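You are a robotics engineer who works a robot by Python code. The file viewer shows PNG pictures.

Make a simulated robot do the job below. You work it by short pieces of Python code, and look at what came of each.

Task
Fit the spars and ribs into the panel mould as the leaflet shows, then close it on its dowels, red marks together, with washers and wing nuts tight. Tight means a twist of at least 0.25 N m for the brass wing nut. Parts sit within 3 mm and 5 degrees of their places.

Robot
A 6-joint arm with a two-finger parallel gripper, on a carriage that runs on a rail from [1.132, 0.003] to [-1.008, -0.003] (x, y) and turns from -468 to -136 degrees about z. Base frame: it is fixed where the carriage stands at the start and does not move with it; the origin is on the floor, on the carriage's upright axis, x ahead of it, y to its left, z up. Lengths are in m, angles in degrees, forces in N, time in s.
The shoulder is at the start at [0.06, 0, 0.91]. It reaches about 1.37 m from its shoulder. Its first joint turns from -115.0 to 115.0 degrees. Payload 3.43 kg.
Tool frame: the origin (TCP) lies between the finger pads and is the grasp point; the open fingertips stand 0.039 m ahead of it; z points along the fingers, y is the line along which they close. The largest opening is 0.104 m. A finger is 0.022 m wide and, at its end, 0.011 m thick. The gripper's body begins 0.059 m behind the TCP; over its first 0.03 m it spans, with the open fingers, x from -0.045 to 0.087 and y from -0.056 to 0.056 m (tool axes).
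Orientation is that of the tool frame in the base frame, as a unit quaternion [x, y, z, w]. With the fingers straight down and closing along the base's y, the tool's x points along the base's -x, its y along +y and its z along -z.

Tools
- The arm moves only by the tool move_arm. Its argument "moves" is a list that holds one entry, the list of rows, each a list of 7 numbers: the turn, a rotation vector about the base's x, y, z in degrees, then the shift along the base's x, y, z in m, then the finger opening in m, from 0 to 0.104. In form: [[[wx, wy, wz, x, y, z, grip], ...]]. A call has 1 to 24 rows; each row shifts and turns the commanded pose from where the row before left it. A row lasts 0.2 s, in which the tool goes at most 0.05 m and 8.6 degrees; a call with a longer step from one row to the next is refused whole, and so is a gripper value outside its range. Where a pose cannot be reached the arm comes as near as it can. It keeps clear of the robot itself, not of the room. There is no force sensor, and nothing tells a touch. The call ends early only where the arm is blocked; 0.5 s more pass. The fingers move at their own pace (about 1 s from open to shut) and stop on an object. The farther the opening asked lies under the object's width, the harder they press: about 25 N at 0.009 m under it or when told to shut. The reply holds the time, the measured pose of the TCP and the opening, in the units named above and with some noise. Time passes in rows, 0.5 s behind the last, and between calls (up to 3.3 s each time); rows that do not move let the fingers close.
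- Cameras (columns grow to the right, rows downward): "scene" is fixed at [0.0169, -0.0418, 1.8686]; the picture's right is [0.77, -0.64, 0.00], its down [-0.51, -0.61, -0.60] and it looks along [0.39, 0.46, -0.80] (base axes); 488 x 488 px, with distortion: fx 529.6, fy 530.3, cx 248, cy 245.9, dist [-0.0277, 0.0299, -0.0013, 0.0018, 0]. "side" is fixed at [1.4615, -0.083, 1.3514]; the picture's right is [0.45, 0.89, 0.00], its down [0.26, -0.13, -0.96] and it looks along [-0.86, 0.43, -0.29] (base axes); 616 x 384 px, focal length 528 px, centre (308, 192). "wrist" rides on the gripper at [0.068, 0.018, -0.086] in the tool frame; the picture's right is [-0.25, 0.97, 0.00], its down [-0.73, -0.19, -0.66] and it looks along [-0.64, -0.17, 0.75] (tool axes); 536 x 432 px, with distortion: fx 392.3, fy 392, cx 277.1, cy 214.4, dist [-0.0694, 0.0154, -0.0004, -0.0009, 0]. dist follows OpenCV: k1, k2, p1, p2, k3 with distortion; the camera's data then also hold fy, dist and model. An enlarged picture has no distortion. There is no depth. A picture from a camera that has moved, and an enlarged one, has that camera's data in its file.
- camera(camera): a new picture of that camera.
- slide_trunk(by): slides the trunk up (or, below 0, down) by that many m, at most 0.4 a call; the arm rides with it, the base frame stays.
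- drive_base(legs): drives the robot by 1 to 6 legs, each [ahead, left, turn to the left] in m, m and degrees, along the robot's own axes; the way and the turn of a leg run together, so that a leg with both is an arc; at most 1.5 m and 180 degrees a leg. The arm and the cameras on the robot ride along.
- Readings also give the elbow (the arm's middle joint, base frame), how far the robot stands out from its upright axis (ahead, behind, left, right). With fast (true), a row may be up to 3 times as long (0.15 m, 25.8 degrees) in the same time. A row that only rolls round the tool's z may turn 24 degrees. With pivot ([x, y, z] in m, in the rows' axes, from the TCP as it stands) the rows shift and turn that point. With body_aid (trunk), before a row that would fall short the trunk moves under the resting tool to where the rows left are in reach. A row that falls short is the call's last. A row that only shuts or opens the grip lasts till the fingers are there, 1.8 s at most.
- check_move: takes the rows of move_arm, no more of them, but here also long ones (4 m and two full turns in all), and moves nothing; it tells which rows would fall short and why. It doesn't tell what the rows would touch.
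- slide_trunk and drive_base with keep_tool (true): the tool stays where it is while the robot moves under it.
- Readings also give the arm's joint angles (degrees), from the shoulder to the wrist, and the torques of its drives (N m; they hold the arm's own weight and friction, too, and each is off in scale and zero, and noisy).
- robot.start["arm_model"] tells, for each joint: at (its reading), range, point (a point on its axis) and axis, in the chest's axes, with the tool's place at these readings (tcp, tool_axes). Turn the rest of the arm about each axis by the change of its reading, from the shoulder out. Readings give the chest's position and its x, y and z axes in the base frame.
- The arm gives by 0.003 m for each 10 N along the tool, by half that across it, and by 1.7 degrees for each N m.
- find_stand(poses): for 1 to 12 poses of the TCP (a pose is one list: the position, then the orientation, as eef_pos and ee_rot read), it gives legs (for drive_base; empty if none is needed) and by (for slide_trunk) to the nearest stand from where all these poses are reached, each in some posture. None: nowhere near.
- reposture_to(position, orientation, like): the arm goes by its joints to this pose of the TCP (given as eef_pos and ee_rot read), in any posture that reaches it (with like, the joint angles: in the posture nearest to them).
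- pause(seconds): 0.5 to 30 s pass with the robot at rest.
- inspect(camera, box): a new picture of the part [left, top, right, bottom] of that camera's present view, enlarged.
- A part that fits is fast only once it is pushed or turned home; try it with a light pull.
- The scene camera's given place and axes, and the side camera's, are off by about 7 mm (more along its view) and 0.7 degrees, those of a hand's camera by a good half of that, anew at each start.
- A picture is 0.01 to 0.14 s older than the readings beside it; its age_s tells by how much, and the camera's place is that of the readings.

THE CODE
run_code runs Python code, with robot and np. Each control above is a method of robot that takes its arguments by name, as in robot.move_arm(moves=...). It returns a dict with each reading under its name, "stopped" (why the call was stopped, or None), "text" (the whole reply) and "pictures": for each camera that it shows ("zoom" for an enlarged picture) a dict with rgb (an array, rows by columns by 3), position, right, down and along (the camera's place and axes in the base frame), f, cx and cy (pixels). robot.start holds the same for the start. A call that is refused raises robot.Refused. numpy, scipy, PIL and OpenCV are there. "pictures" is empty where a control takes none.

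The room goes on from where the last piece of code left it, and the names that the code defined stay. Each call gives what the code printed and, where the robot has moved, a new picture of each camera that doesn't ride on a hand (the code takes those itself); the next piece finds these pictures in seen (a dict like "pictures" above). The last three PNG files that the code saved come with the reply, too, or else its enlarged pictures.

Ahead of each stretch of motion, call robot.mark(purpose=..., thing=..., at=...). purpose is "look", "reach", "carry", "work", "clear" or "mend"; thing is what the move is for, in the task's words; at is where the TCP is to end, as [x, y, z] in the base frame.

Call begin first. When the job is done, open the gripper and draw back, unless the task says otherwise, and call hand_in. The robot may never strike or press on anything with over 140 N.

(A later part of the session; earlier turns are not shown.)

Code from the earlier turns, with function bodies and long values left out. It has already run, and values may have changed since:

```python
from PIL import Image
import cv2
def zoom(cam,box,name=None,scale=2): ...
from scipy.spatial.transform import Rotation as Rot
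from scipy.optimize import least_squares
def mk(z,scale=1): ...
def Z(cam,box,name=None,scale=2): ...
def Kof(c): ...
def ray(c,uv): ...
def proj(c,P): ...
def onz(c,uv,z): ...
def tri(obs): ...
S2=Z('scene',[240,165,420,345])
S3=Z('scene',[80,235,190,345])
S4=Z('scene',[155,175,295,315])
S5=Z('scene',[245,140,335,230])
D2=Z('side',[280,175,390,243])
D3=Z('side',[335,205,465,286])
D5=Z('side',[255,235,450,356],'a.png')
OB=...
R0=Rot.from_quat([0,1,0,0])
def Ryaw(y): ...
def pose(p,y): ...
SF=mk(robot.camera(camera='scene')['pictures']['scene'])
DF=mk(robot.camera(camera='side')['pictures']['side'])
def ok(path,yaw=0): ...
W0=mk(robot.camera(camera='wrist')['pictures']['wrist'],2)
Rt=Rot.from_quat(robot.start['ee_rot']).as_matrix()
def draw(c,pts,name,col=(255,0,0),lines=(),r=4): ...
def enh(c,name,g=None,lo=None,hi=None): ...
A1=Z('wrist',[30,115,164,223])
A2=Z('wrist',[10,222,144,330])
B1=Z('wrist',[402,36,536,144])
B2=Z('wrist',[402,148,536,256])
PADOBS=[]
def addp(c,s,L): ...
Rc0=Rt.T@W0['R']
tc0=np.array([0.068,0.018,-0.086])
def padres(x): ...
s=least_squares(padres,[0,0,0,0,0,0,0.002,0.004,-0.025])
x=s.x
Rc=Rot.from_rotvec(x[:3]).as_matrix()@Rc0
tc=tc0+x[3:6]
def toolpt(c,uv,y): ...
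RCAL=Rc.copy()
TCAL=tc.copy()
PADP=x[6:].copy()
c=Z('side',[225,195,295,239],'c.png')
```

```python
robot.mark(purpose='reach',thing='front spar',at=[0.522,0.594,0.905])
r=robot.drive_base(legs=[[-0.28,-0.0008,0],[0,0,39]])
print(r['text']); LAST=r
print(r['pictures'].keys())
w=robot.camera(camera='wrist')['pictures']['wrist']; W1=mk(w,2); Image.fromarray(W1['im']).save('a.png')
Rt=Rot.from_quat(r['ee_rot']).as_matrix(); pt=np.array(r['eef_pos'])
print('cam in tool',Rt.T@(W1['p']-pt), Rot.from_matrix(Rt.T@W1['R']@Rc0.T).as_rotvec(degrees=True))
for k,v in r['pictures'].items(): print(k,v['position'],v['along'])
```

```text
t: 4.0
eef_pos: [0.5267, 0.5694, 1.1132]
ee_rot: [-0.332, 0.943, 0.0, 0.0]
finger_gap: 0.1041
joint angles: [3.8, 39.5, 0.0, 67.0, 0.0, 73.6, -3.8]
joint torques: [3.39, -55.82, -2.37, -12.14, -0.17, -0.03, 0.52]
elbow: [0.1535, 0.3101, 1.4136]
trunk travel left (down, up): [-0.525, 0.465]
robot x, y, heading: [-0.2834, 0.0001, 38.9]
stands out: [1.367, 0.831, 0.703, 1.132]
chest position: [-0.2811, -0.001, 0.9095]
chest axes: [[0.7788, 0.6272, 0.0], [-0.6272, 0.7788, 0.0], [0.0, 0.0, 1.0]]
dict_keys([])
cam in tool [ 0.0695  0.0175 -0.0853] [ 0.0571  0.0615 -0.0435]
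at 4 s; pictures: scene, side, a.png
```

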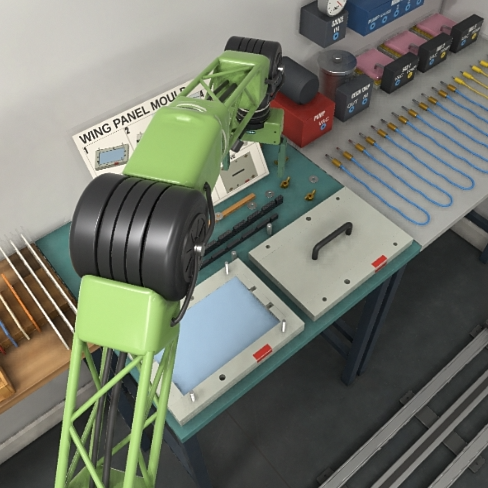

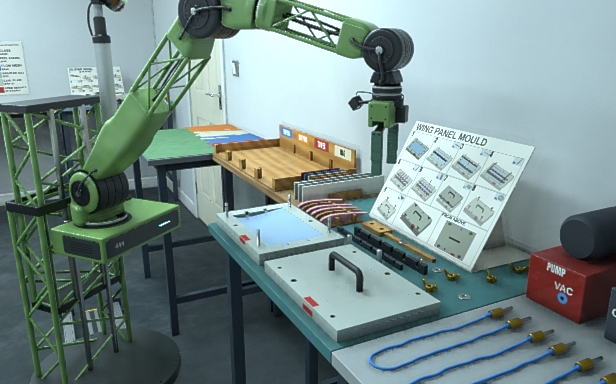

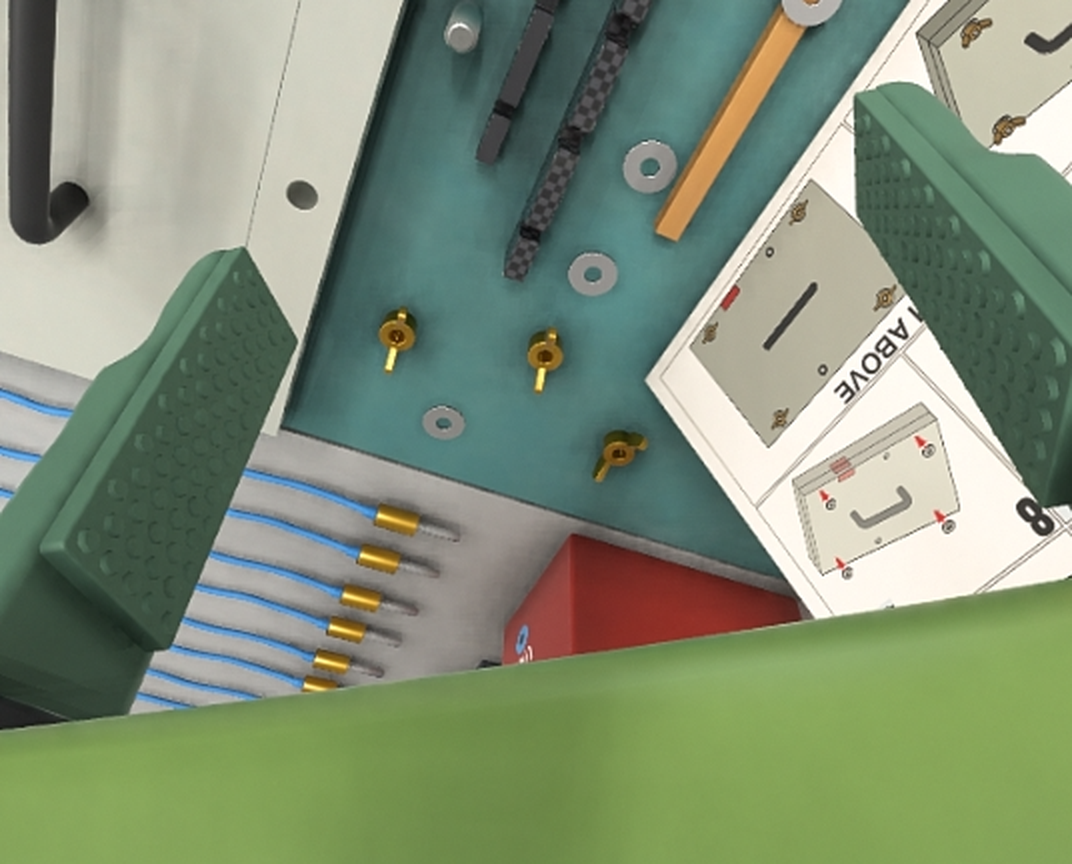

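```python
ST=[]   # stations
CAL=dict(Rc=RCAL.copy(),tc=TCAL.copy(),scene=np.zeros(6),side=np.zeros(6))
def toolof(c):
    R=c['R0']@Rc0.T; return c['p0']-R@tc0,R
def fix(c):
    if 'p0' not in c: c['p0']=c['p'].copy(); c['R0']=c['R'].copy()
    if c['cam']=='wrist':
        p,R=toolof(c); d=ST[c['st']].get('d',np.zeros(6))
        R=Rot.from_rotvec(d[:3]).as_matrix()@R; p=p+d[3:]
        c['R']=R@CAL['Rc']; c['p']=p+R@CAL['tc']; c['tp']=p; c['tR']=R
    else:
        d=CAL[c['cam']]; c['R']=Rot.from_rotvec(d[:3]).as_matrix()@c['R0']; c['p']=c['p0']+d[3:]
    return c
def station(r,name=None):
    c=mk(robot.camera(camera='wrist')['pictures']['wrist'],2); c['cam']='wrist'; c['st']=len(ST)
    ST.append(dict(r={k:v for k,v in r.items() if k!='pictures'},full=c)); fix(c)
    if name: Image.fromarray(c['im']).save(name)
    p,R=toolof(c)
    print('st',c['st'],'t',r['t'],'tool(cam)',p,'eef-cam',np.round((np.array(r['eef_pos'])-p)*1000,1),'rot',(Rot.from_matrix(R)*R0.inv()).as_rotvec(degrees=True).round(2),'gap',r['finger_gap'],'stop',r['stopped'])
    return c
SF['cam']='scene';DF['cam']='side';fix(SF);fix(DF)
def ZP(cam,P,mag=4,name=None,scale=2):
    if cam=='wrist': c=fix(ST[-1]['full']); u=(proj(c,P)+.5)/2-.5; W,H=536,432
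    elif cam=='scene': u=proj(fix(SF),P); W,H=488,488
    else: u=proj(fix(DF),P); W,H=616,384
    w,h=W/mag,H/mag
    l=int(np.clip(round(u[0]-w/2),0,W-int(w))); t=int(np.clip(round(u[1]-h/2),0,H-int(h)))
    c=Z(cam,[l,t,l+int(w),t+int(h)],name,scale)
    if cam=='wrist': c['st']=len(ST)-1
    return fix(c)
def samp(c,P,gray=False):
    sh=P.shape[:-1]; P=P.reshape(-1,3); q=(P-c['p'])@c['R']; x=q[:,0]/q[:,2]; y=q[:,1]/q[:,2]
    k1,k2,p1,p2,k3=c['dist']; r2=x*x+y*y; d=1+k1*r2+k2*r2*r2+k3*r2**3
    u=c['f']*(x*d+2*p1*x*y+p2*(r2+2*x*x))+c['cx']; v=c['fy']*(y*d+p1*(r2+2*y*y)+2*p2*x*y)+c['cy']
    return cv2.remap(c['im'].astype(np.float32),u.reshape(sh).astype(np.float32),v.reshape(sh).astype(np.float32),cv2.INTER_LINEAR)
def ortho(c,C,hx,hy=None,n=900,step=None,ax=((1,0,0),(0,1,0)),gain=1,marks=(),circs=()):
    fix(c); hy=hy or hx; res=2*max(hx,hy)/n; C=np.array(C,float); ex,ey=np.array(ax,float)
    xs=np.arange(-hx,hx,res); ys=np.arange(hy,-hy,-res)
    P=C+xs[None,:,None]*ex+ys[:,None,None]*ey
    im=np.ascontiguousarray(np.clip(samp(c,P)*gain,0,255).astype(np.uint8))
    px=lambda Q:(((np.array(Q)-C)@ex+hx)/res,(hy-(np.array(Q)-C)@ey)/res)
    if step:
        ov=im.copy(); cx,cy=C@ex,C@ey
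        for g in np.arange(np.ceil((cx-hx)/step),(cx+hx)/step):
            u=int(round((g*step-cx+hx)/res)); cv2.line(ov,(u,0),(u,im.shape[0]),(255,255,0),1); cv2.putText(im,'%g'%round(g*step*1000,1),(u+2,12),0,.4,(255,255,0),1); cv2.putText(ov,'%g'%round(g*step*1000,1),(u+2,12),0,.4,(255,255,0),1)
        for g in np.arange(np.ceil((cy-hy)/step),(cy+hy)/step):
            v=int(round((hy-(g*step-cy))/res)); cv2.line(ov,(0,v),(im.shape[1],v),(255,255,0),1); cv2.putText(im,'%g'%round(g*step*1000,1),(2,v-2),0,.4,(255,255,0),1); cv2.putText(ov,'%g'%round(g*step*1000,1),(2,v-2),0,.4,(255,255,0),1)
        im=cv2.addWeighted(im,.7,ov,.3,0)
    for Q in marks:
        u,v=px(Q); cv2.drawMarker(im,(int(round(u)),int(round(v))),(255,0,0),cv2.MARKER_CROSS,14,1)
    for Q,rr in circs:
        u,v=px(Q); cv2.circle(im,(int(u*16),int(v*16)),int(rr/res*16),(255,0,0),1,cv2.LINE_AA,4)
    return im
def save(im,name): Image.fromarray(im).save(name)
def tile(ims,cols):
    h=max(i.shape[0] for i in ims); w=max(i.shape[1] for i in ims); rows=-(-len(ims)//cols)
    out=np.zeros((rows*(h+3),cols*(w+3),3),np.uint8)
    for k,i in enumerate(ims): out[(k//cols)*(h+3):(k//cols)*(h+3)+i.shape[0],(k%cols)*(w+3):(k%cols)*(w+3)+i.shape[1]]=i
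    return out
def circfit(c,C,r,win=0.0015,arc=(0,360),fixr=False,it=3,sign=0):
    fix(c); C=np.array(C,float).copy()
    a=np.radians(np.linspace(arc[0],arc[1],90,endpoint=False)); D=np.stack([np.cos(a),np.sin(a),0*a],1)
    for k in range(it):
        t=np.linspace(-win,win,61); I=samp(c,C+D[:,None,:]*(r+t)[None,:,None])
        I=cv2.GaussianBlur(I,(0,0),sigmaX=2.0,sigmaY=0.6); G=np.gradient(I,axis=1)
        g=np.linalg.norm(G,axis=2) if sign==0 else np.clip(sign*G.sum(2),0,None); g[:,:3]=0; g[:,-3:]=0
        j=g.argmax(1); wgt=g.max(1); E=(C+D*(r+t[j])[:,None])[:,:2]; wgt=np.clip(wgt/np.median(wgt),0,1)
        s=least_squares(lambda x:wgt*(np.linalg.norm(E-x[:2],axis=1)-(r if fixr else x[2]))*1000,[C[0],C[1],r],loss='cauchy',f_scale=0.1,x_scale=0.001)
        C[:2]=s.x[:2]; r=r if fixr else s.x[2]; win=max(win*0.6,0.0006)
    return C,r,float(np.median(np.abs(s.fun)))
for o in OB.values():
    for c,uv in o: fix(c)
W1=station(LAST)
Wa=ZP('wrist',(0.625,0.62,0.865),3,'a.png'); Wb=ZP('wrist',(0.73,0.62,0.865),3,'b.png'); Wc=ZP('wrist',(0.61,0.53,0.875),3,'c.png')
```

```text
st 0 t 4.0 tool(cam) [0.5258 0.568  1.1124] eef-cam [0.9 1.4 0.8] rot [-0.08  0.04 38.83] gap 0.1041 stop None
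at 4 s; pictures: a.png, b.png, c.png
```

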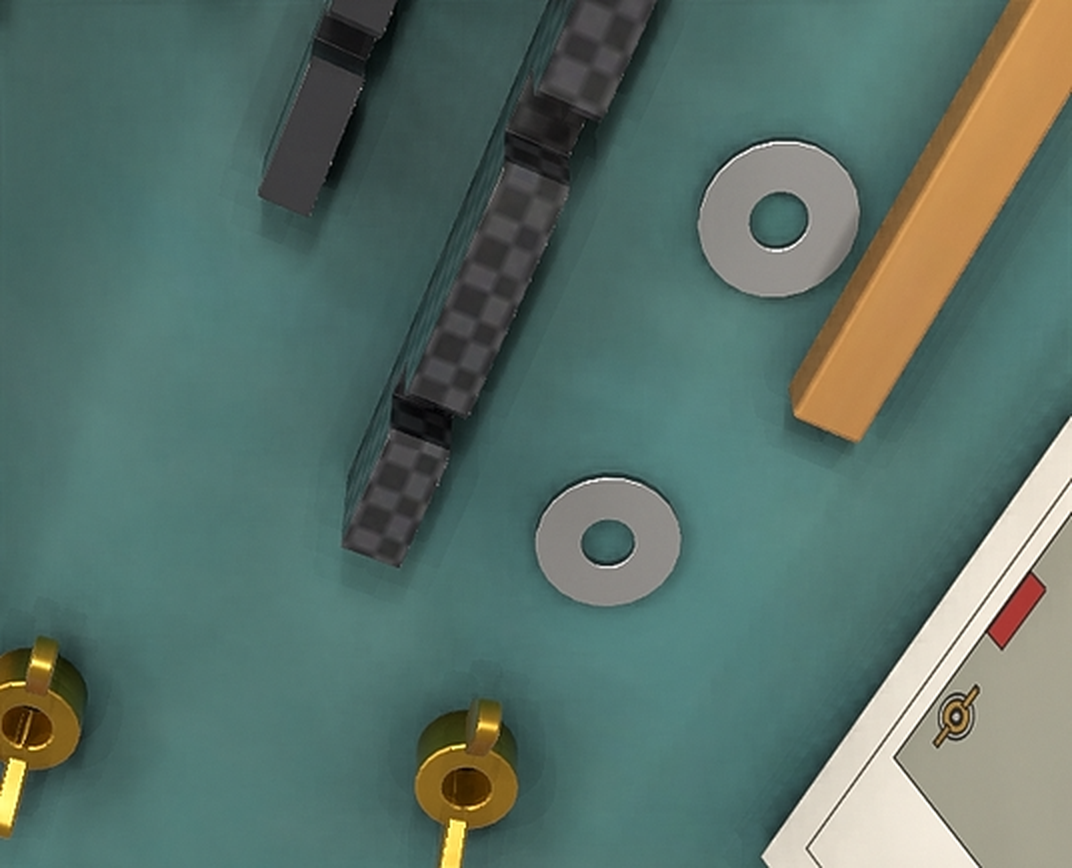

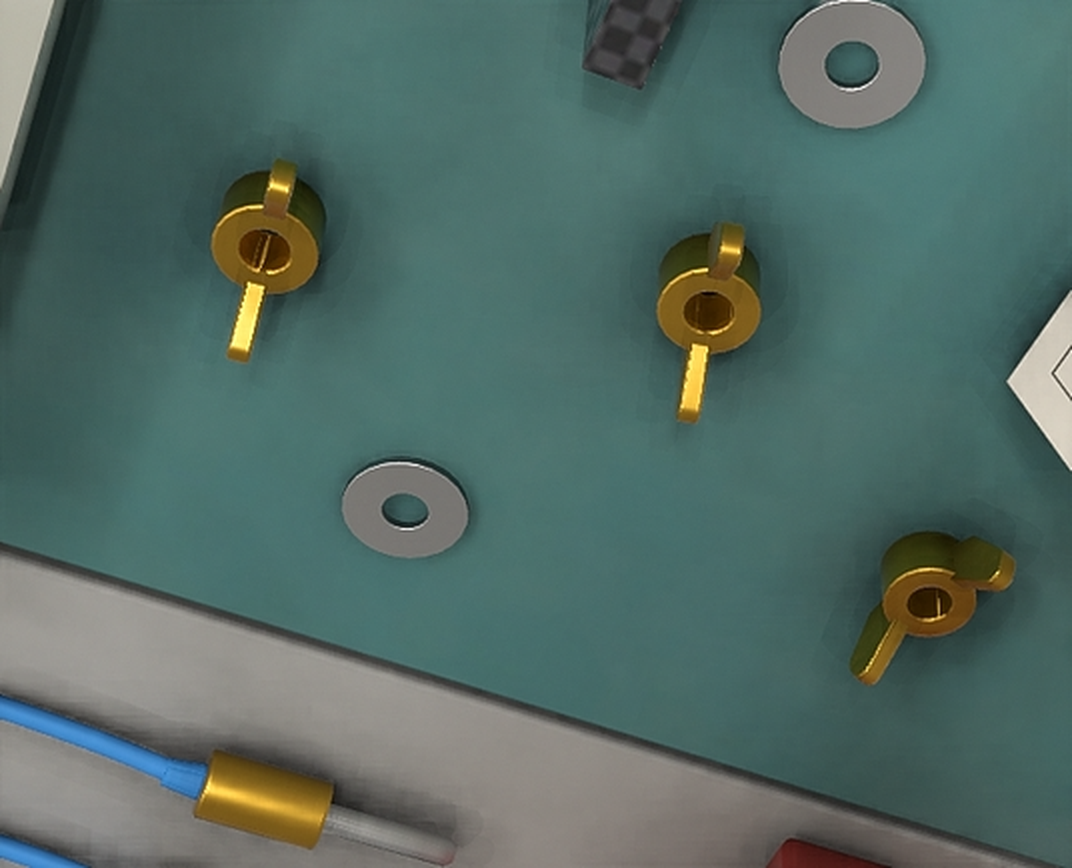

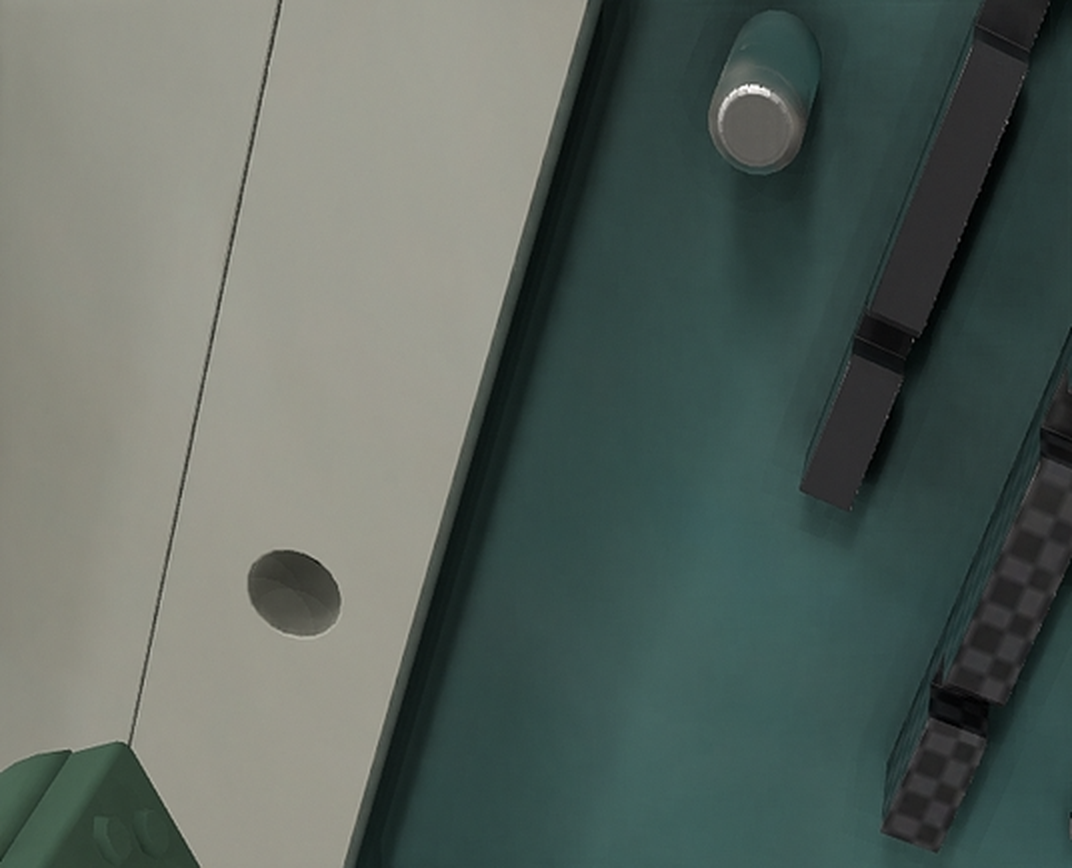

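```python
def add(k,c,uv): OB.setdefault(k,[]).append((c,tuple(uv)))
for k,c,uv in [('w2',Wa,(779,220)),('w3',Wa,(608,541.5)),('FsRf',Wa,(342,546)),('FsRb',Wa,(400,568)),('RsRf',Wa,(258,196)),('RsRb',Wa,(310,216)),('n2',Wb,(709,311)),('n1',Wb,(265,250)),('n3',Wb,(929,603)),('w4',Wb,(405,509.5)),('leafR',Wb,(1007,381)),('dw2',Wc,(756,129)),('ldB',Wc,(294,592)),('lBR',W1,(279,436))]: add(k,c,uv)
ZG={'mould':['mFL','mFR','mBR','hB','hF'],'lid':['lFL','lBL','lhFL','lhBL','ldF','ldB','lFR','lBR','lhFR','lhBR'],'stud':['sBL','sBR','sFR','sFL'],'wash':['w2','w3','w4'],'nut':['n1','n2','n3'],'dw':['dw1','dw2'],'tail':['p1t','p2t','p3t','p4t','y1t','y2t'],'Fs':['FsLf','FsLb','FsRf','FsRb'],'Rs':['RsLf','RsLb','RsRf','RsRb']}
for k in ['lFRb','pump','cBL','cBR','mFRb','FsRfb','RsRfb']: OB.pop(k,None)
PT={}
SIG=dict(p=0.0004,r=np.radians(0.04),tc=0.0005,rc=np.radians(0.06))
from scipy.sparse import lil_matrix
def BA(verbose=True,thr=2.5):
    keys=[k for k in OB if len(OB[k])>=2 or any(k in g for g in ZG.values())]
    sts=sorted({c['st'] for k in keys for c,uv in OB[k] if c['cam']=='wrist'})
    for k in keys:
        for c,uv in OB[k]: fix(c)
        if k not in PT: PT[k]=tri(OB[k])[0] if len(OB[k])>1 else onz(*OB[k][0],0.88)
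    ki={k:i for i,k in enumerate(keys)}; si={s:i for i,s in enumerate(sts)}
    O=[]
    for k in keys:
        for c,uv in OB[k]:
            n=cv2.undistortPoints(np.array(uv,float).reshape(1,1,2),Kof(c),c['dist']).ravel()
            if c['cam']=='wrist': p,R=toolof(c); O.append((ki[k],2+si[c['st']],p,R,n,c['f']/(1.5 if c['f']>1000 else 1.2),k,c))
            else: O.append((ki[k],int(c['cam']=='side'),c['p0'],c['R0'],n,c['f']/1.2,k,c))
    pi=np.array([o[0] for o in O]);ci=np.array([o[1] for o in O]);P0=np.array([o[2] for o in O]);RR=np.array([o[3] for o in O]);N=np.array([o[4] for o in O]);F=np.array([o[5] for o in O]);isw=ci>=2
    nc=2+len(sts)
    x0=np.concatenate([Rot.from_matrix(CAL['Rc']@RCAL.T).as_rotvec(),CAL['tc']-TCAL,CAL['scene'],CAL['side']]+[ST[s].get('d',np.zeros(6)) for s in sts]+[PT[k] for k in keys])
    G=[[ki[k] for k in g if k in ki] for g in ZG.values()]; G=[g for g in G if len(g)>1]
    def f(x):
        D=x[6:6+6*nc].reshape(nc,6); X=x[6+6*nc:].reshape(-1,3)
        R=Rot.from_rotvec(D[:,:3]).as_matrix()[ci]@RR; p=P0+D[ci,3:]
        Rc=Rot.from_rotvec(x[:3]).as_matrix()@RCAL; tc=TCAL+x[3:6]
        p=np.where(isw[:,None],p+R@tc,p); R=np.where(isw[:,None,None],R@Rc,R)
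        q=np.einsum('nji,nj->ni',R,X[pi]-p); r=((q[:,:2]/q[:,2:]-N)*F[:,None]).ravel()
        r=np.sign(r)*np.sqrt(2*4*(np.sqrt(1+r*r/4)-1))
        pr=[x[:3]/SIG['rc'],x[3:6]/SIG['tc'],(D[:2,:3]/np.radians(.7)).ravel(),(D[:2,3:]/.008).ravel(),(D[2:,:3]/SIG['r']).ravel(),(D[2:,3:]/SIG['p']).ravel()]
        pr+=[(X[g,2]-X[g,2].mean())/0.0001 for g in G]
        return np.concatenate([r]+pr)
    s=least_squares(f,x0,x_scale=0.001,method='lm'); x=s.x
    CAL['Rc']=Rot.from_rotvec(x[:3]).as_matrix()@RCAL; CAL['tc']=TCAL+x[3:6]; CAL['scene']=x[6:12].copy(); CAL['side']=x[12:18].copy()
    for s_,i in si.items(): ST[s_]['d']=x[18+6*i:24+6*i].copy()
    for k,i in ki.items(): PT[k]=x[6+6*nc+3*i:6+6*nc+3*i+3].copy()
    r=s.fun[:2*len(O)].reshape(-1,2)
    if verbose:
        print('rms',r.std().round(2),'mount',np.degrees(x[:3]).round(3),CAL['tc'])
        for n in('scene','side'): print(n,np.degrees(CAL[n][:3]).round(2),(CAL[n][3:]*1000).round(1))
        for s_ in sts: print(' st',s_,np.degrees(ST[s_]['d'][:3]).round(3),(ST[s_]['d'][3:]*1000).round(2))
        print('outl',[(o[6],o[7]['cam'],o[7].get('st'),rr.round(1).tolist()) for o,rr in zip(O,r) if np.abs(rr).max()>thr])
    for k in keys:
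        for c,uv in OB[k]: fix(c)
BA()
for k in PT: print(k,PT[k])
```

```text
rms 0.57 mount [-0.014 -0.026 -0.007] [ 0.061  0.018 -0.086]
scene [0.43 0.76 0.09] [ 2.4  1.7 -1.2]
side [-0.14  0.55 -0.18] [-1.1 -6.5 -1.5]
 st 0 [ 0.012 -0.005  0.003] [-0.    0.01  0.01]
outl []
mFL [0.1196 0.3023 0.8893]
mFR [0.4384 0.3018 0.8893]
mBR [0.4385 0.5201 0.8892]
sBL [0.1648 0.5041 0.9299]
sBR [0.3942 0.5039 0.9299]
sFR [0.3937 0.3186 0.9299]
sFL [0.1643 0.3187 0.9299]
hB [0.2936 0.5038 0.8893]
hF [0.2338 0.3186 0.8893]
lFL [0.4676 0.3021 0.8831]
lBL [0.4689 0.5201 0.8831]
lhFL [0.5131 0.3182 0.8832]
lhBL [0.5132 0.5036 0.8832]
ldF [0.5832 0.318  0.8832]
ldB [0.6432 0.5031 0.8832]
dw1 [0.4386 0.5354 0.8942]
dw2 [0.5531 0.5441 0.8942]
w1 [0.4889 0.6602 0.8714]
w2 [0.5796 0.6395 0.8614]
w3 [0.639  0.6399 0.8614]
w4 [0.7605 0.6043 0.8615]
n1 [0.7068 0.5623 0.8706]
n2 [0.688  0.636  0.8706]
n3 [0.7339 0.7019 0.8706]
bh1 [0.3489 0.6605 0.8731]
bh2 [0.3939 0.6604 0.8734]
leafR [0.6847 0.6933 0.8642]
leafL [0.2649 0.7058 0.8645]
p1n [0.1392 0.5415 0.8792]
p1t [0.1398 0.6896 0.8794]
p4n [0.2791 0.5415 0.8797]
p4t [0.2795 0.6897 0.8794]
y1n [0.1673 0.5414 0.8795]
y1t [0.1678 0.6896 0.8794]
y2n [0.2512 0.5421 0.8785]
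y2t [0.2518 0.6895 0.8793]
p2t [0.1956 0.6898 0.8793]
p3t [0.2236 0.6895 0.8793]
FsLf [0.3681 0.5915 0.8816]
FsLb [0.3688 0.6011 0.8817]
FsRf [0.6457 0.5966 0.8817]
FsRb [0.6458 0.6062 0.8817]
RsLf [0.3251 0.567  0.8731]
RsLb [0.3255 0.575  0.8731]
RsRf [0.6026 0.5661 0.8731]
RsRb [0.6025 0.5741 0.8731]
lFR [0.7869 0.3012 0.8831]
lBR [0.7871 0.5202 0.8831]
lhFR [0.7423 0.3178 0.8832]
lhBR [0.7428 0.5034 0.8832]
at 4 s; pictures: none, as the robot has not moved
```

```python
from scipy.spatial.transform import Slerp
TIP=0.039
p_,R_=toolof(ST[-1]['full'])
CMD=dict(p=p_.copy(),R=Rot.from_matrix(R_),g=0.104)
def asR(y): return y if isinstance(y,Rot) else Ryaw(y)
def plan(wps,v=0.045,w=8.0,ease=True,hold=0):
    # wps: (p,yaw|Rot,grip or None[,v]) ; grip applies from the start of that leg
    P=[CMD['p']];R=[CMD['R']];G=[];T=[0];g=CMD['g']
    for wp in wps:
        p=np.array(wp[0],float);r=asR(wp[1]);g=g if len(wp)<3 or wp[2] is None else wp[2]; vv=wp[3] if len(wp)>3 else v
        T.append(T[-1]+max(np.linalg.norm(p-P[-1])/vv,np.degrees((r*R[-1].inv()).magnitude())/w,1e-6));P.append(p);R.append(r);G.append(g)
    T=np.array(T);P=np.array(P);sl=Slerp(T,Rot.concatenate(R))
    if ease and T[-1]>2:
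        n=int(np.ceil(T[-1]+1)); sp=np.ones(n); sp[0]=sp[-1]=0.5
    else: n=max(1,int(np.ceil(T[-1]-1e-6))); sp=np.ones(n)
    ts=np.minimum(np.cumsum(sp)/sp.sum()*T[-1],T[-1]); rows=[];p0=P[0];r0=R[0];tp=0
    for t in ts:
        p=np.array([np.interp(t,T,P[:,i]) for i in range(3)]);r=sl(t);k=min(max(np.searchsorted(T,tp+1e-9)-1,0),len(G)-1)
        rows.append([float(a) for a in list((r*r0.inv()).as_rotvec(degrees=True))+list(p-p0)+[G[k]]]);p0=p;r0=r;tp=t
    if rows[-1][6]!=G[-1]: rows[-1][6]=G[-1]
    rows+=[[0.]*6+[G[-1]]]*hold
    return rows
def run(rows,check=True,**kw):
    global LAST
    for i in range(0,len(rows),24):
        ch=rows[i:i+24]
        if check:
            t=robot.check_move(moves=[ch])['text']
            if 'every row' not in t: raise RuntimeError(t)
        r=robot.move_arm(moves=[ch],**kw); LAST=r
        for q in ch: CMD['p']=CMD['p']+np.array(q[3:6]); CMD['R']=Rot.from_rotvec(q[:3],degrees=True)*CMD['R']; CMD['g']=q[6]
        if r['stopped']: print('STOPPED',r['text']); raise RuntimeError('stopped')
    return r
def go(wps,name=None,st=True,**kw):
    r=run(plan(wps,**kw))
    if st:
        c=station(r,name); p,R=toolof(c)
        print('   cam-cmd mm',((p-CMD['p'])*1000).round(2),'deg',(Rot.from_matrix(R)*CMD['R'].inv()).as_rotvec(degrees=True).round(2),'tq',r['joint torques'])
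        return c
def grip(g,name=None,st=True):
    r=run([[0.]*6+[g]],check=False)
    if st:
        c=station(r,name); p,R=toolof(c)
        print('   cam-cmd mm',((p-CMD['p'])*1000).round(2),'deg',(Rot.from_matrix(R)*CMD['R'].inv()).as_rotvec(degrees=True).round(2),'tq',r['joint torques'])
        return c
W2=go([((0.507,0.599,0.985),1.05,0.024)],'a.png')
print(LAST['text'],LAST['pictures'].keys())
```

```text
st 1 t 5.6 tool(cam) [0.5075 0.6009 0.9865] eef-cam [ 0.9  1.  -1.6] rot [ 0.05 -0.18  1.22] gap 0.0242 stop None
   cam-cmd mm [0.54 1.94 1.5 ] deg [ 0.05 -0.18  0.17] tq [4.78, -60.84, -1.43, -9.86, -0.02, 0.1, 0.29]
t: 5.6
eef_pos: [0.5084, 0.6019, 0.9849]
ee_rot: [-0.011, 1.0, 0.001, 0.001]
finger_gap: 0.0242
joint angles: [1.6, 43.3, 0.0, 75.6, -0.1, 60.9, 36.0]
joint torques: [4.78, -60.84, -1.43, -9.86, -0.02, 0.1, 0.29]
elbow: [0.1681, 0.3431, 1.379]
joints allow a turn about the tool's z of: [130.0, -200.0]
trunk travel left (down, up): [-0.525, 0.465]
robot x, y, heading: [-0.2835, 0.0001, 39.0]
stands out: [1.367, 0.83, 0.704, 1.133]
chest position: [-0.2811, -0.001, 0.9095]
chest axes: [[0.7786, 0.6275, -0.0001], [-0.6275, 0.7786, 0.0], [0.0, 0.0, 1.0]] dict_keys([])
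at 6 s; pictures: scene, side, a.png
```

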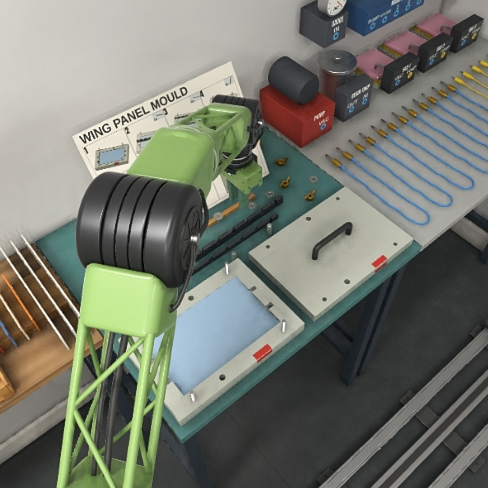

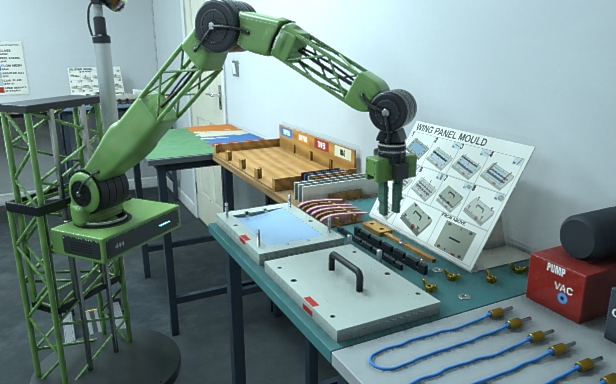

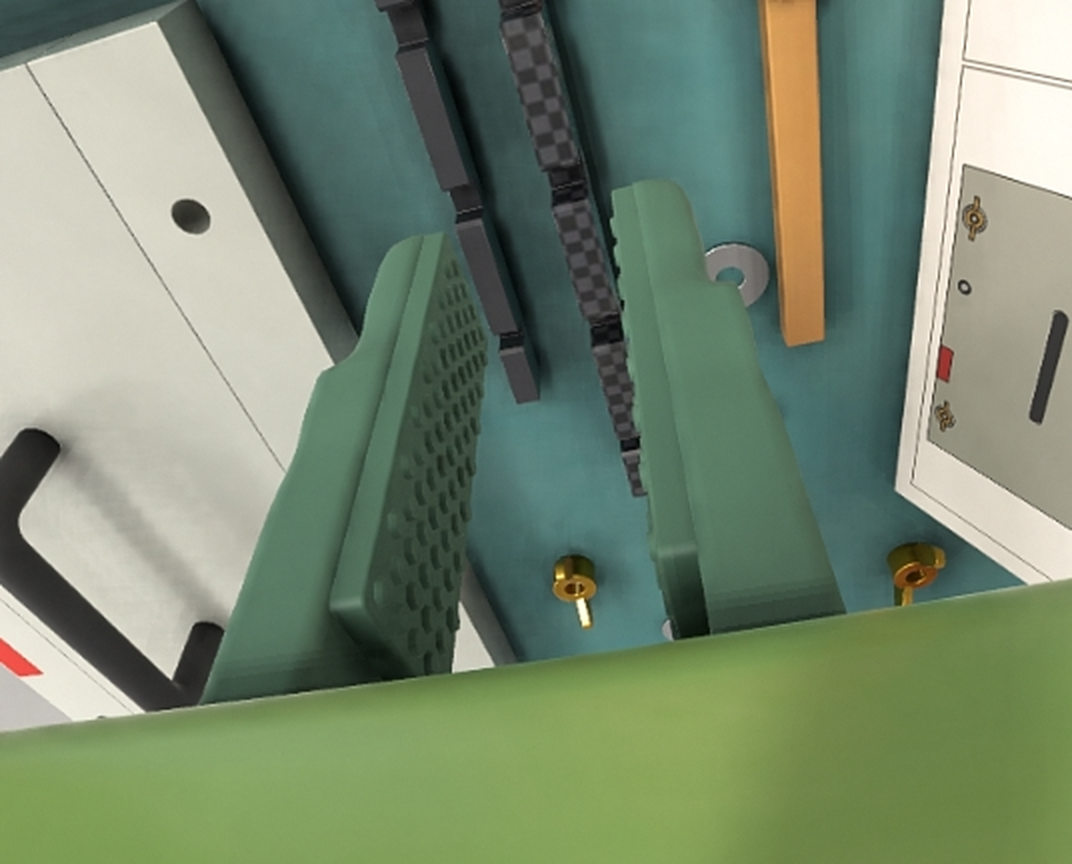

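```python
def WB(box,name=None,scale=2):
    c=Z('wrist',box,name,scale); c['st']=len(ST)-1; return fix(c)
def padpts(c,g):
    return [c['tp']+c['tR']@np.array([i*PADP[0],s*g/2,PADP[2]+j*PADP[1]]) for s in(-1,) for j in range(16) for i in range(-4,5) if (i+j)%2==0]
Wd=WB([20,0,199,144],'a.png'); We=WB([240,90,419,234],'b.png'); Wf=WB([150,105,284,213]); draw(Wf,padpts(Wf,0.0242),'c.png',r=3)
for k in('lBL','lhBL','w2','RsRf','RsRb','FsRf','n1','n3','leafR'): print(k,proj(Wd,PT[k]).round(),proj(We,PT[k]).round(),proj(W2,PT[k]).round())
```

```text
lBL [364.  85.] [-984. -487.] [159.  24.]
lhBL [481. 650.] [-862.  104.] [194. 215.]
w2 [2001.  837.] [730. 300.] [726. 278.]
RsRf [1403. 1187.] [104. 666.] [515. 401.]
RsRb [1469. 1174.] [173. 653.] [539. 397.]
FsRf [1730. 1446.] [446. 938.] [631. 493.]
n1 [1568. 1708.] [ 276. 1212.] [573. 586.]
n3 [2540. 1680.] [1294. 1182.] [912. 573.]
leafR [2480. 1430.] [1231.  920.] [892. 487.]
at 6 s; pictures: a.png, b.png, c.png
```

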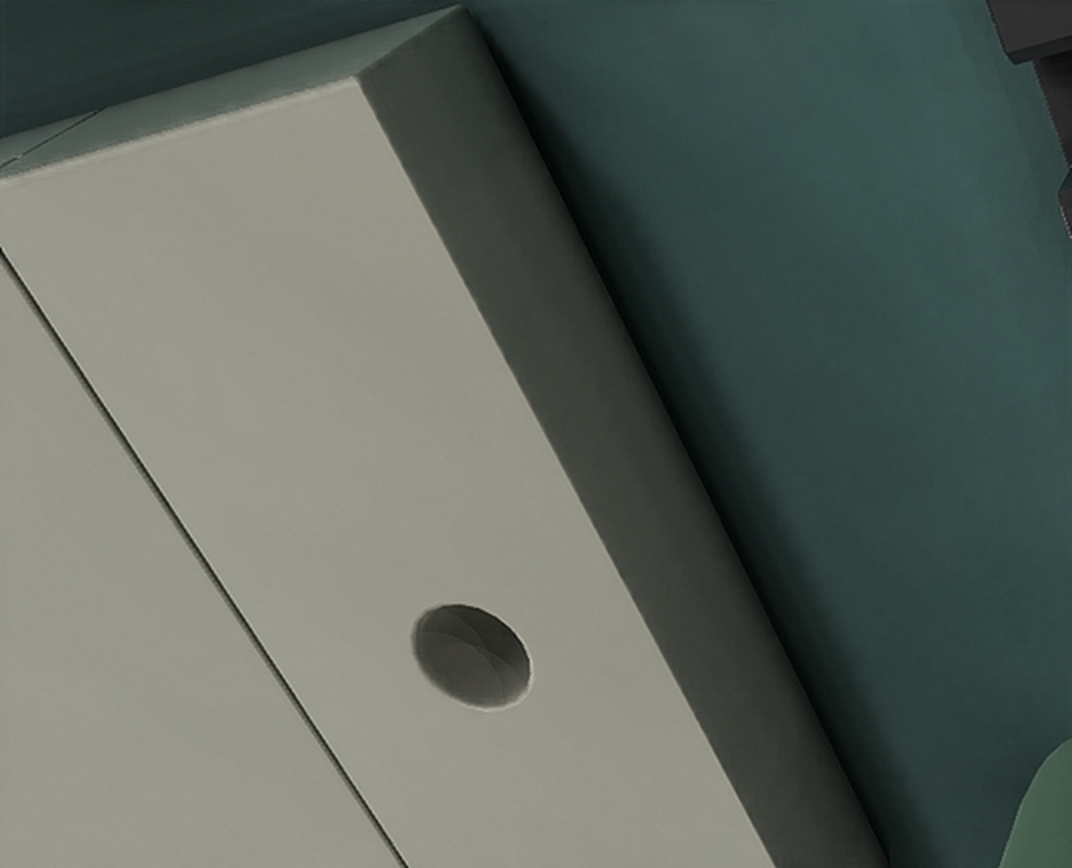

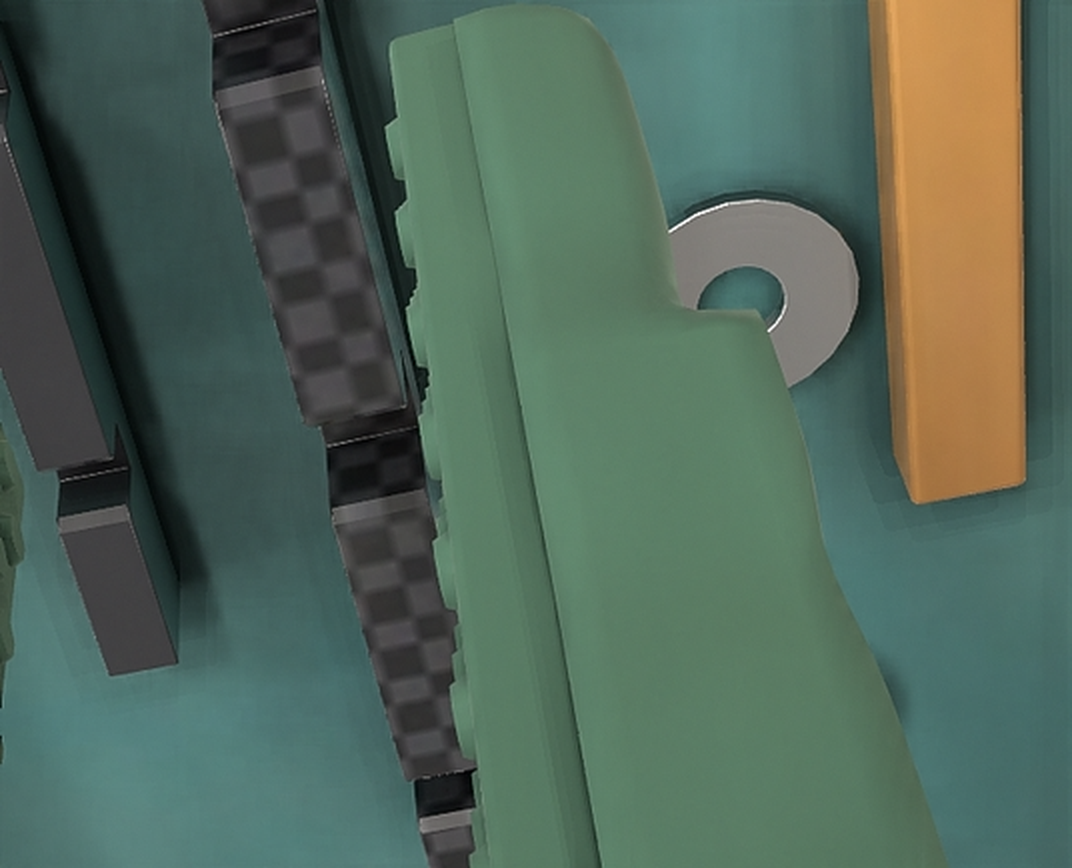

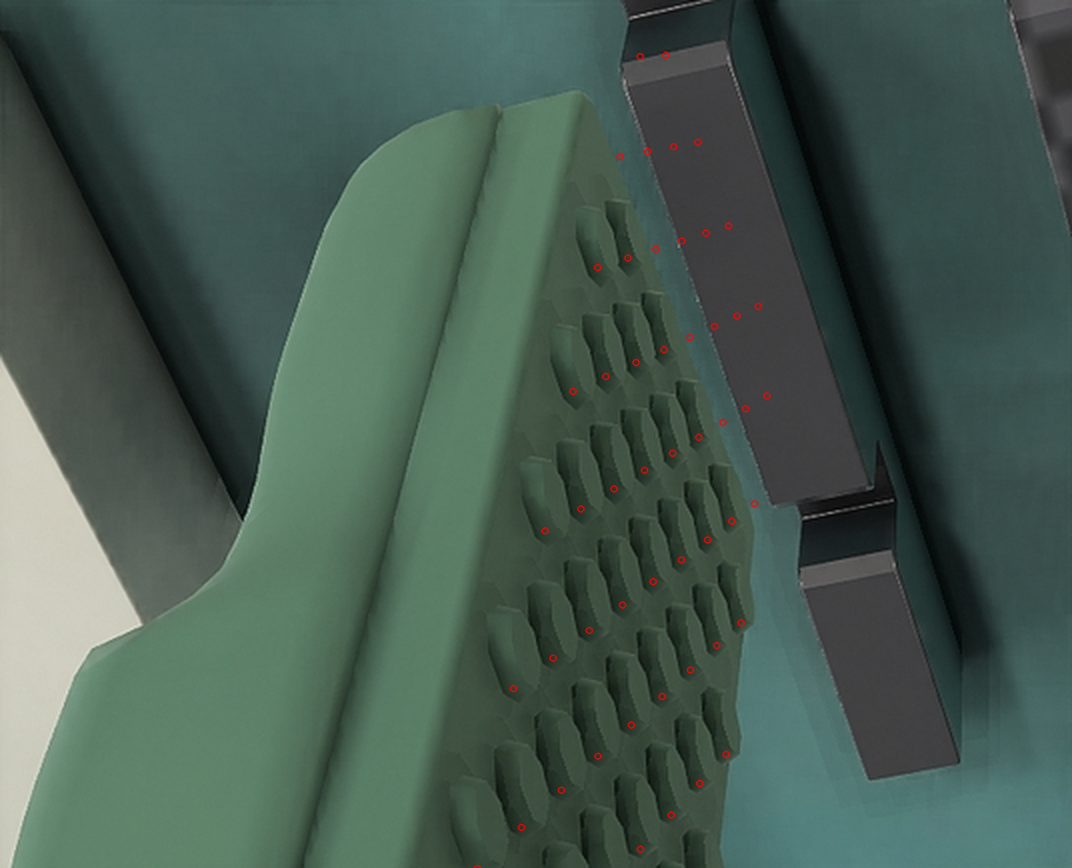

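```python
def padfit(c,L,s=-1):
    def f(x): return np.concatenate([proj(c,c['tp']+c['tR']@np.array([i*PADP[0]+x[0],s*x[1]/2,PADP[2]+j*PADP[1]+x[2]]))-np.array([u,v]) for j,i,u,v in L])
    r=least_squares(lambda x:f([0,x[0],x[1]]),[0.024,-0.015]); return r.x,r.fun.round(1)
print(padfit(Wf,[(14,4,599,243),(15,3,625,232),(12,4,574,363),(10,4,546,500),(8,4,515,655),(15,-3,726,497),(14,-4,740,597),(15,1,660,326),(15,-1,693,414)]))
Wg=WB([270,200,491,378],'a.png')
C,r_,e=circfit(Wd,onz(Wd,(472,657),0.8832),0.0045); print(C,r_,e,proj(Wd,C)); add('lhBL',Wd,proj(Wd,C))
C,r_,e=circfit(We,onz(We,(741,303),0.8614),0.012,arc=(30,170),win=0.001); print(C,r_,e,proj(We,C))
for k,c,uv in [('lBL',Wd,(358,77)),('w2',We,(741,303)),('RsRf',We,(110,676)),('RsRb',We,(178,663)),('stF',We,(916,504)),('stB',We,(1026,484)),('stF',Wa,(794,415)),('stB',Wa,(858,443)),('stF',D3,(922,517)),('stB',D3,(959,510)),('stF',S5,(112,597)),('stB',S5,(81,575))]: add(k,c,uv)
for k in('n1','n3','leafR','FsRf'): print(k,proj(Wg,PT[k]))
```

```text
(array([ 0.0247, -0.0149]), array([-2.4,  0.3,  1.4,  2.7, -2. ,  1.2, -1.5, -0. , -1.6, -1.6,  3.3, -0.5, -1.7, -0.4,  2.2, -0.2,  3.5, -1.1]))
[0.5136 0.5025 0.8832] 0.005128635510956618 0.03451260074531712 [471.5369 656.4418]
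[0.5804 0.6405 0.8614] 0.012105238447264383 0.02172479554015634 [740.0707 304.4933]
n1 [ 78.1513 439.5768]
n3 [887.6473 416.0366]
leafR [837.3248 207.7483]
FsRf [213.2362 221.5937]
at 6 s; pictures: a.png
```

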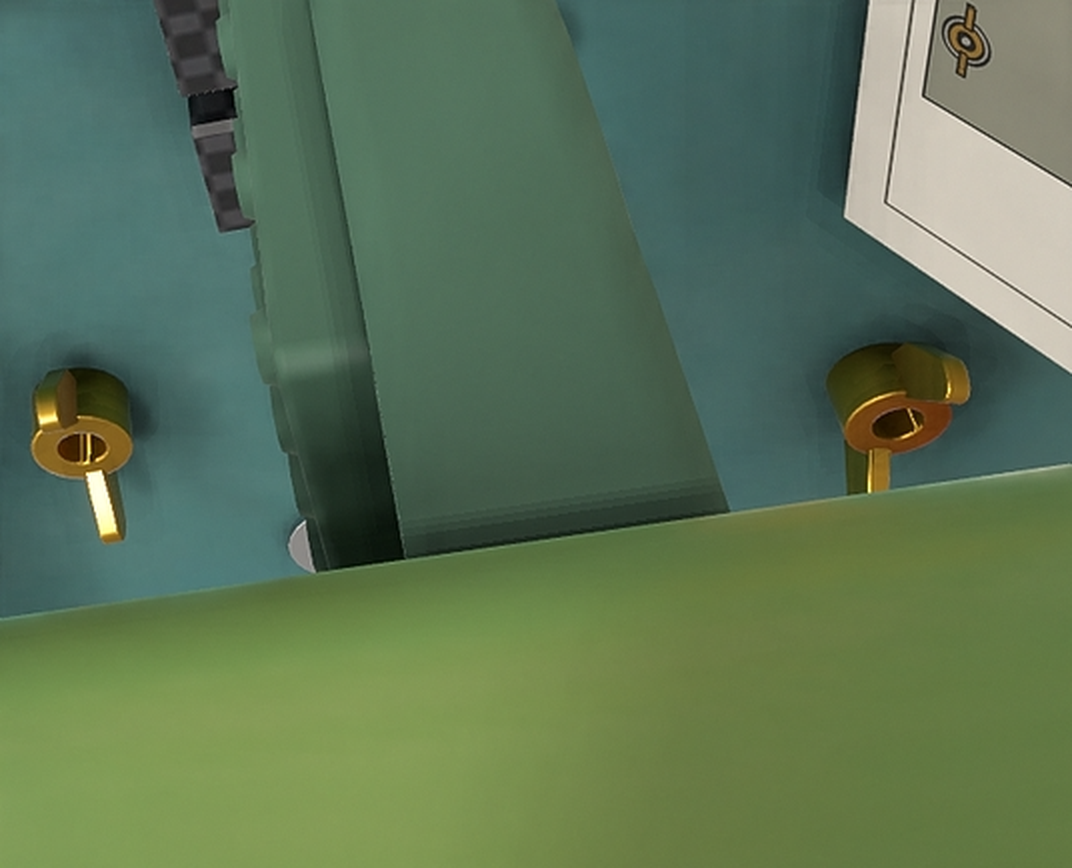

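```python
for k,c,uv in [('n1',Wg,(82,446)),('n3',Wg,(898,422)),('leafR',Wg,(845,216)),('FsRf',Wg,(220,233))]: add(k,c,uv)
OB['w2'][-1]=(We,(740.1,304.5))
SIG['p']=0.001;SIG['r']=np.radians(0.1)
BA()
for k in('FsLf','FsLb','FsRf','FsRb','RsLf','RsRf','w2','lhFL','lhBL','lhBR','lhFR','sFL','sBR'): print(k,PT[k])
c=fix(ST[-1]['full']); print('tool',c['tp'],(Rot.from_matrix(c['tR'])*R0.inv()).as_rotvec(degrees=True))
Dg=ZP('side',(0.507,0.6,0.99),5)
draw(Dg,[c['tp']+c['tR']@np.array([x,y,z]) for x in(-.011,.011) for y in(-.0121,.0121) for z in(0.024,)],'a.png')
```

```text
rms 0.6 mount [-0.025 -0.055 -0.009] [ 0.0609  0.018  -0.086 ]
scene [0.44 0.81 0.06] [ 3.7  4.1 -0.8]
side [-0.13  0.55 -0.25] [-4.3 -5.4 -0.2]
 st 0 [ 0.08  -0.033  0.012] [-0.19  0.39  0.92]
 st 1 [ 0.03  -0.071  0.013] [ 0.2  -0.37 -0.91]
outl [('leafR', 'side', None, [-2.5, 1.0])]
FsLf [0.3682 0.5925 0.8841]
FsLb [0.3689 0.6021 0.8842]
FsRf [0.6452 0.5972 0.8842]
FsRb [0.6451 0.6069 0.8842]
RsLf [0.3252 0.568  0.8756]
RsRf [0.602  0.5669 0.8756]
w2 [0.579  0.64   0.8639]
lhFL [0.5126 0.3196 0.8856]
lhBL [0.5129 0.5043 0.8856]
lhBR [0.7418 0.5042 0.8856]
lhFR [0.7411 0.319  0.8856]
sFL [0.1647 0.3205 0.9323]
sBR [0.3941 0.505  0.9323]
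tool [0.5077 0.6006 0.9856] [ 0.0814 -0.251   1.2371]
at 6 s; pictures: a.png
```

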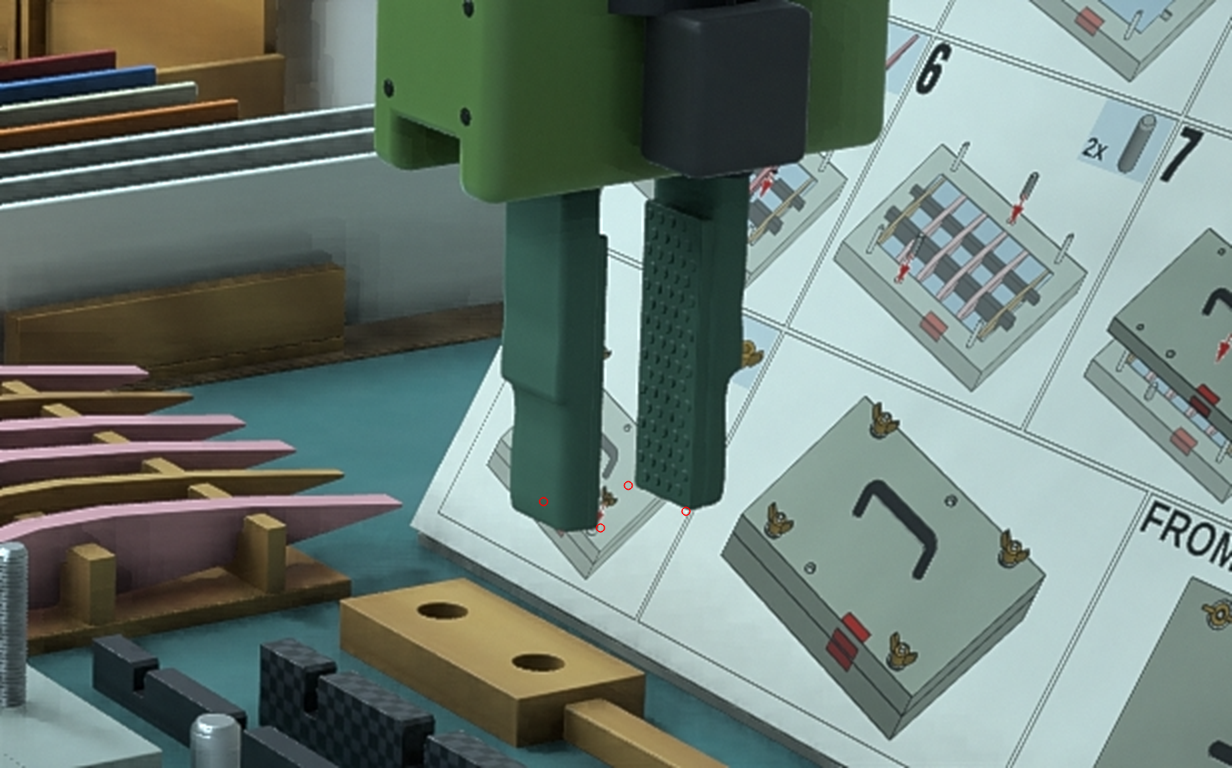

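```python
Dh=ZP('side',(0.507,0.612,0.99),6,scale=2)
c=fix(ST[-1]['full'])
def studs(c,g,dz,s): return {(j,i):c['tp']+c['tR']@np.array([i*PADP[0],s*g/2,PADP[2]+j*PADP[1]+dz]) for j in range(16) for i in range(-4,5) if (i+j)%2==0}
S_=studs(c,0.0247,-0.0149,1)
Cc=c['tp']+c['tR']@np.array([0,0.01235,-0.008])
im=ortho(Dh,Cc,0.02,0.04,n=1000,ax=(c['tR'][:,0],-c['tR'][:,2]),gain=2.5,marks=[S_[k] for k in S_ if k[0] in(0,15,14) or abs(k[1])==4]); im2=ortho(Dh,Cc,0.02,0.04,n=1000,ax=(c['tR'][:,0],-c['tR'][:,2]),gain=2.5)
save(tile([im,im2],2),'a.png')
```

```text
at 6 s; pictures: a.png
```

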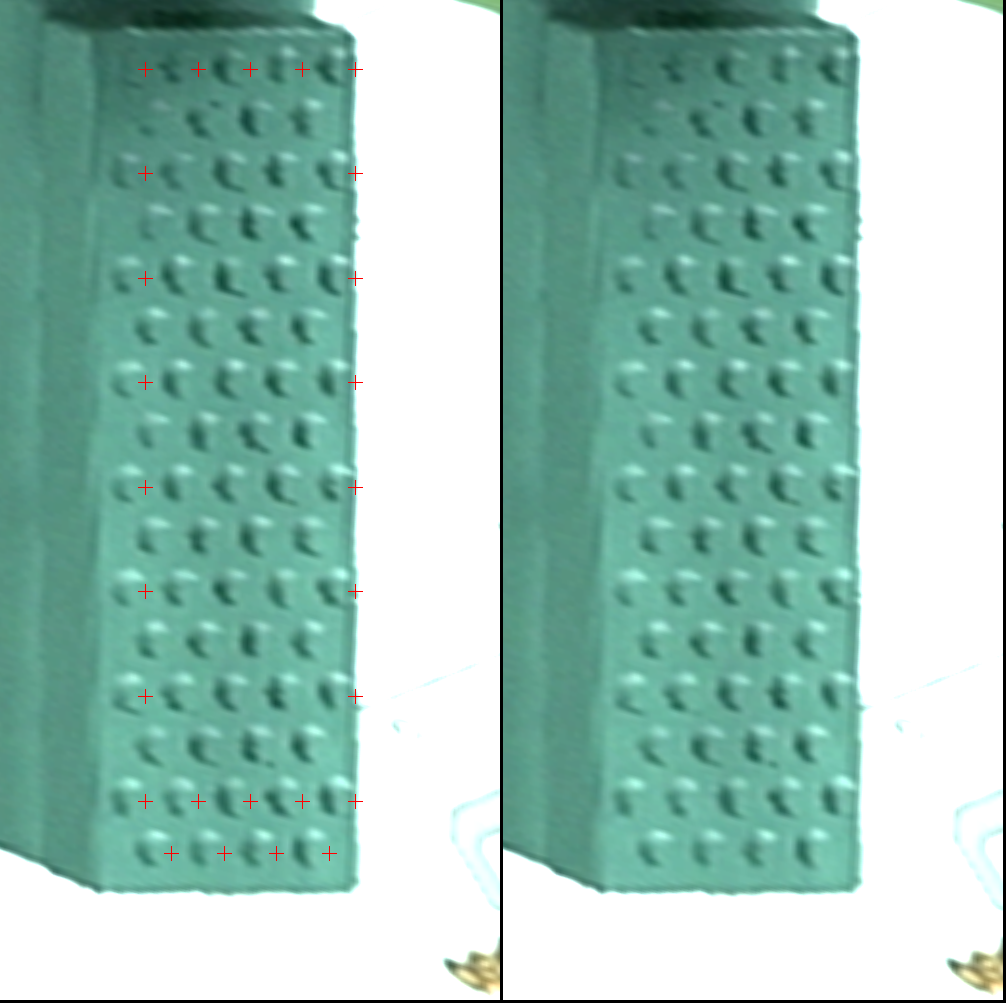

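```python
OFF=dict(p=np.zeros(3),R=Rot.identity())
def setoff(c=None):
    c=fix(c or ST[-1]['full']); OFF['p']=c['tp']-CMD['p']; OFF['R']=Rot.from_matrix(c['tR'])*CMD['R'].inv()
    print('   OFF',(OFF['p']*1000).round(2),OFF['R'].as_rotvec(degrees=True).round(2))
def W(wps): return [(np.array(w[0],float)-OFF['p'],OFF['R'].inv()*asR(w[1]))+tuple(w[2:]) for w in wps]
setoff()
Fc=(PT['FsLf']+PT['FsLb']+PT['FsRf']+PT['FsRb'])/4; d=(PT['FsRf']+PT['FsRb']-PT['FsLf']-PT['FsLb'])/2; Fy=np.degrees(np.arctan2(d[1],d[0])); print(Fc,Fy,np.linalg.norm(d))
W3=go(W([((Fc[0],Fc[1],0.92),Fy,0.018),((Fc[0],Fc[1],0.890),Fy,None,0.02)]),'a.png',v=0.035)
```

```text
OFF [0.74 1.56 0.59] [ 0.08 -0.25  0.19]
[0.5068 0.5996 0.8842] 0.9891788430571345 0.27663456640263434
st 2 t 7.1 tool(cam) [0.5068 0.5984 0.8889] eef-cam [0.7 0.9 0.4] rot [-0.35  0.2   0.69] gap 0.0184 stop None
   cam-cmd mm [ 0.74  0.31 -0.53] deg [-0.27 -0.06 -0.11] tq [3.51, -62.51, -0.72, -10.41, 0.05, -0.19, 0.35]
at 7 s; pictures: scene, side, a.png
```

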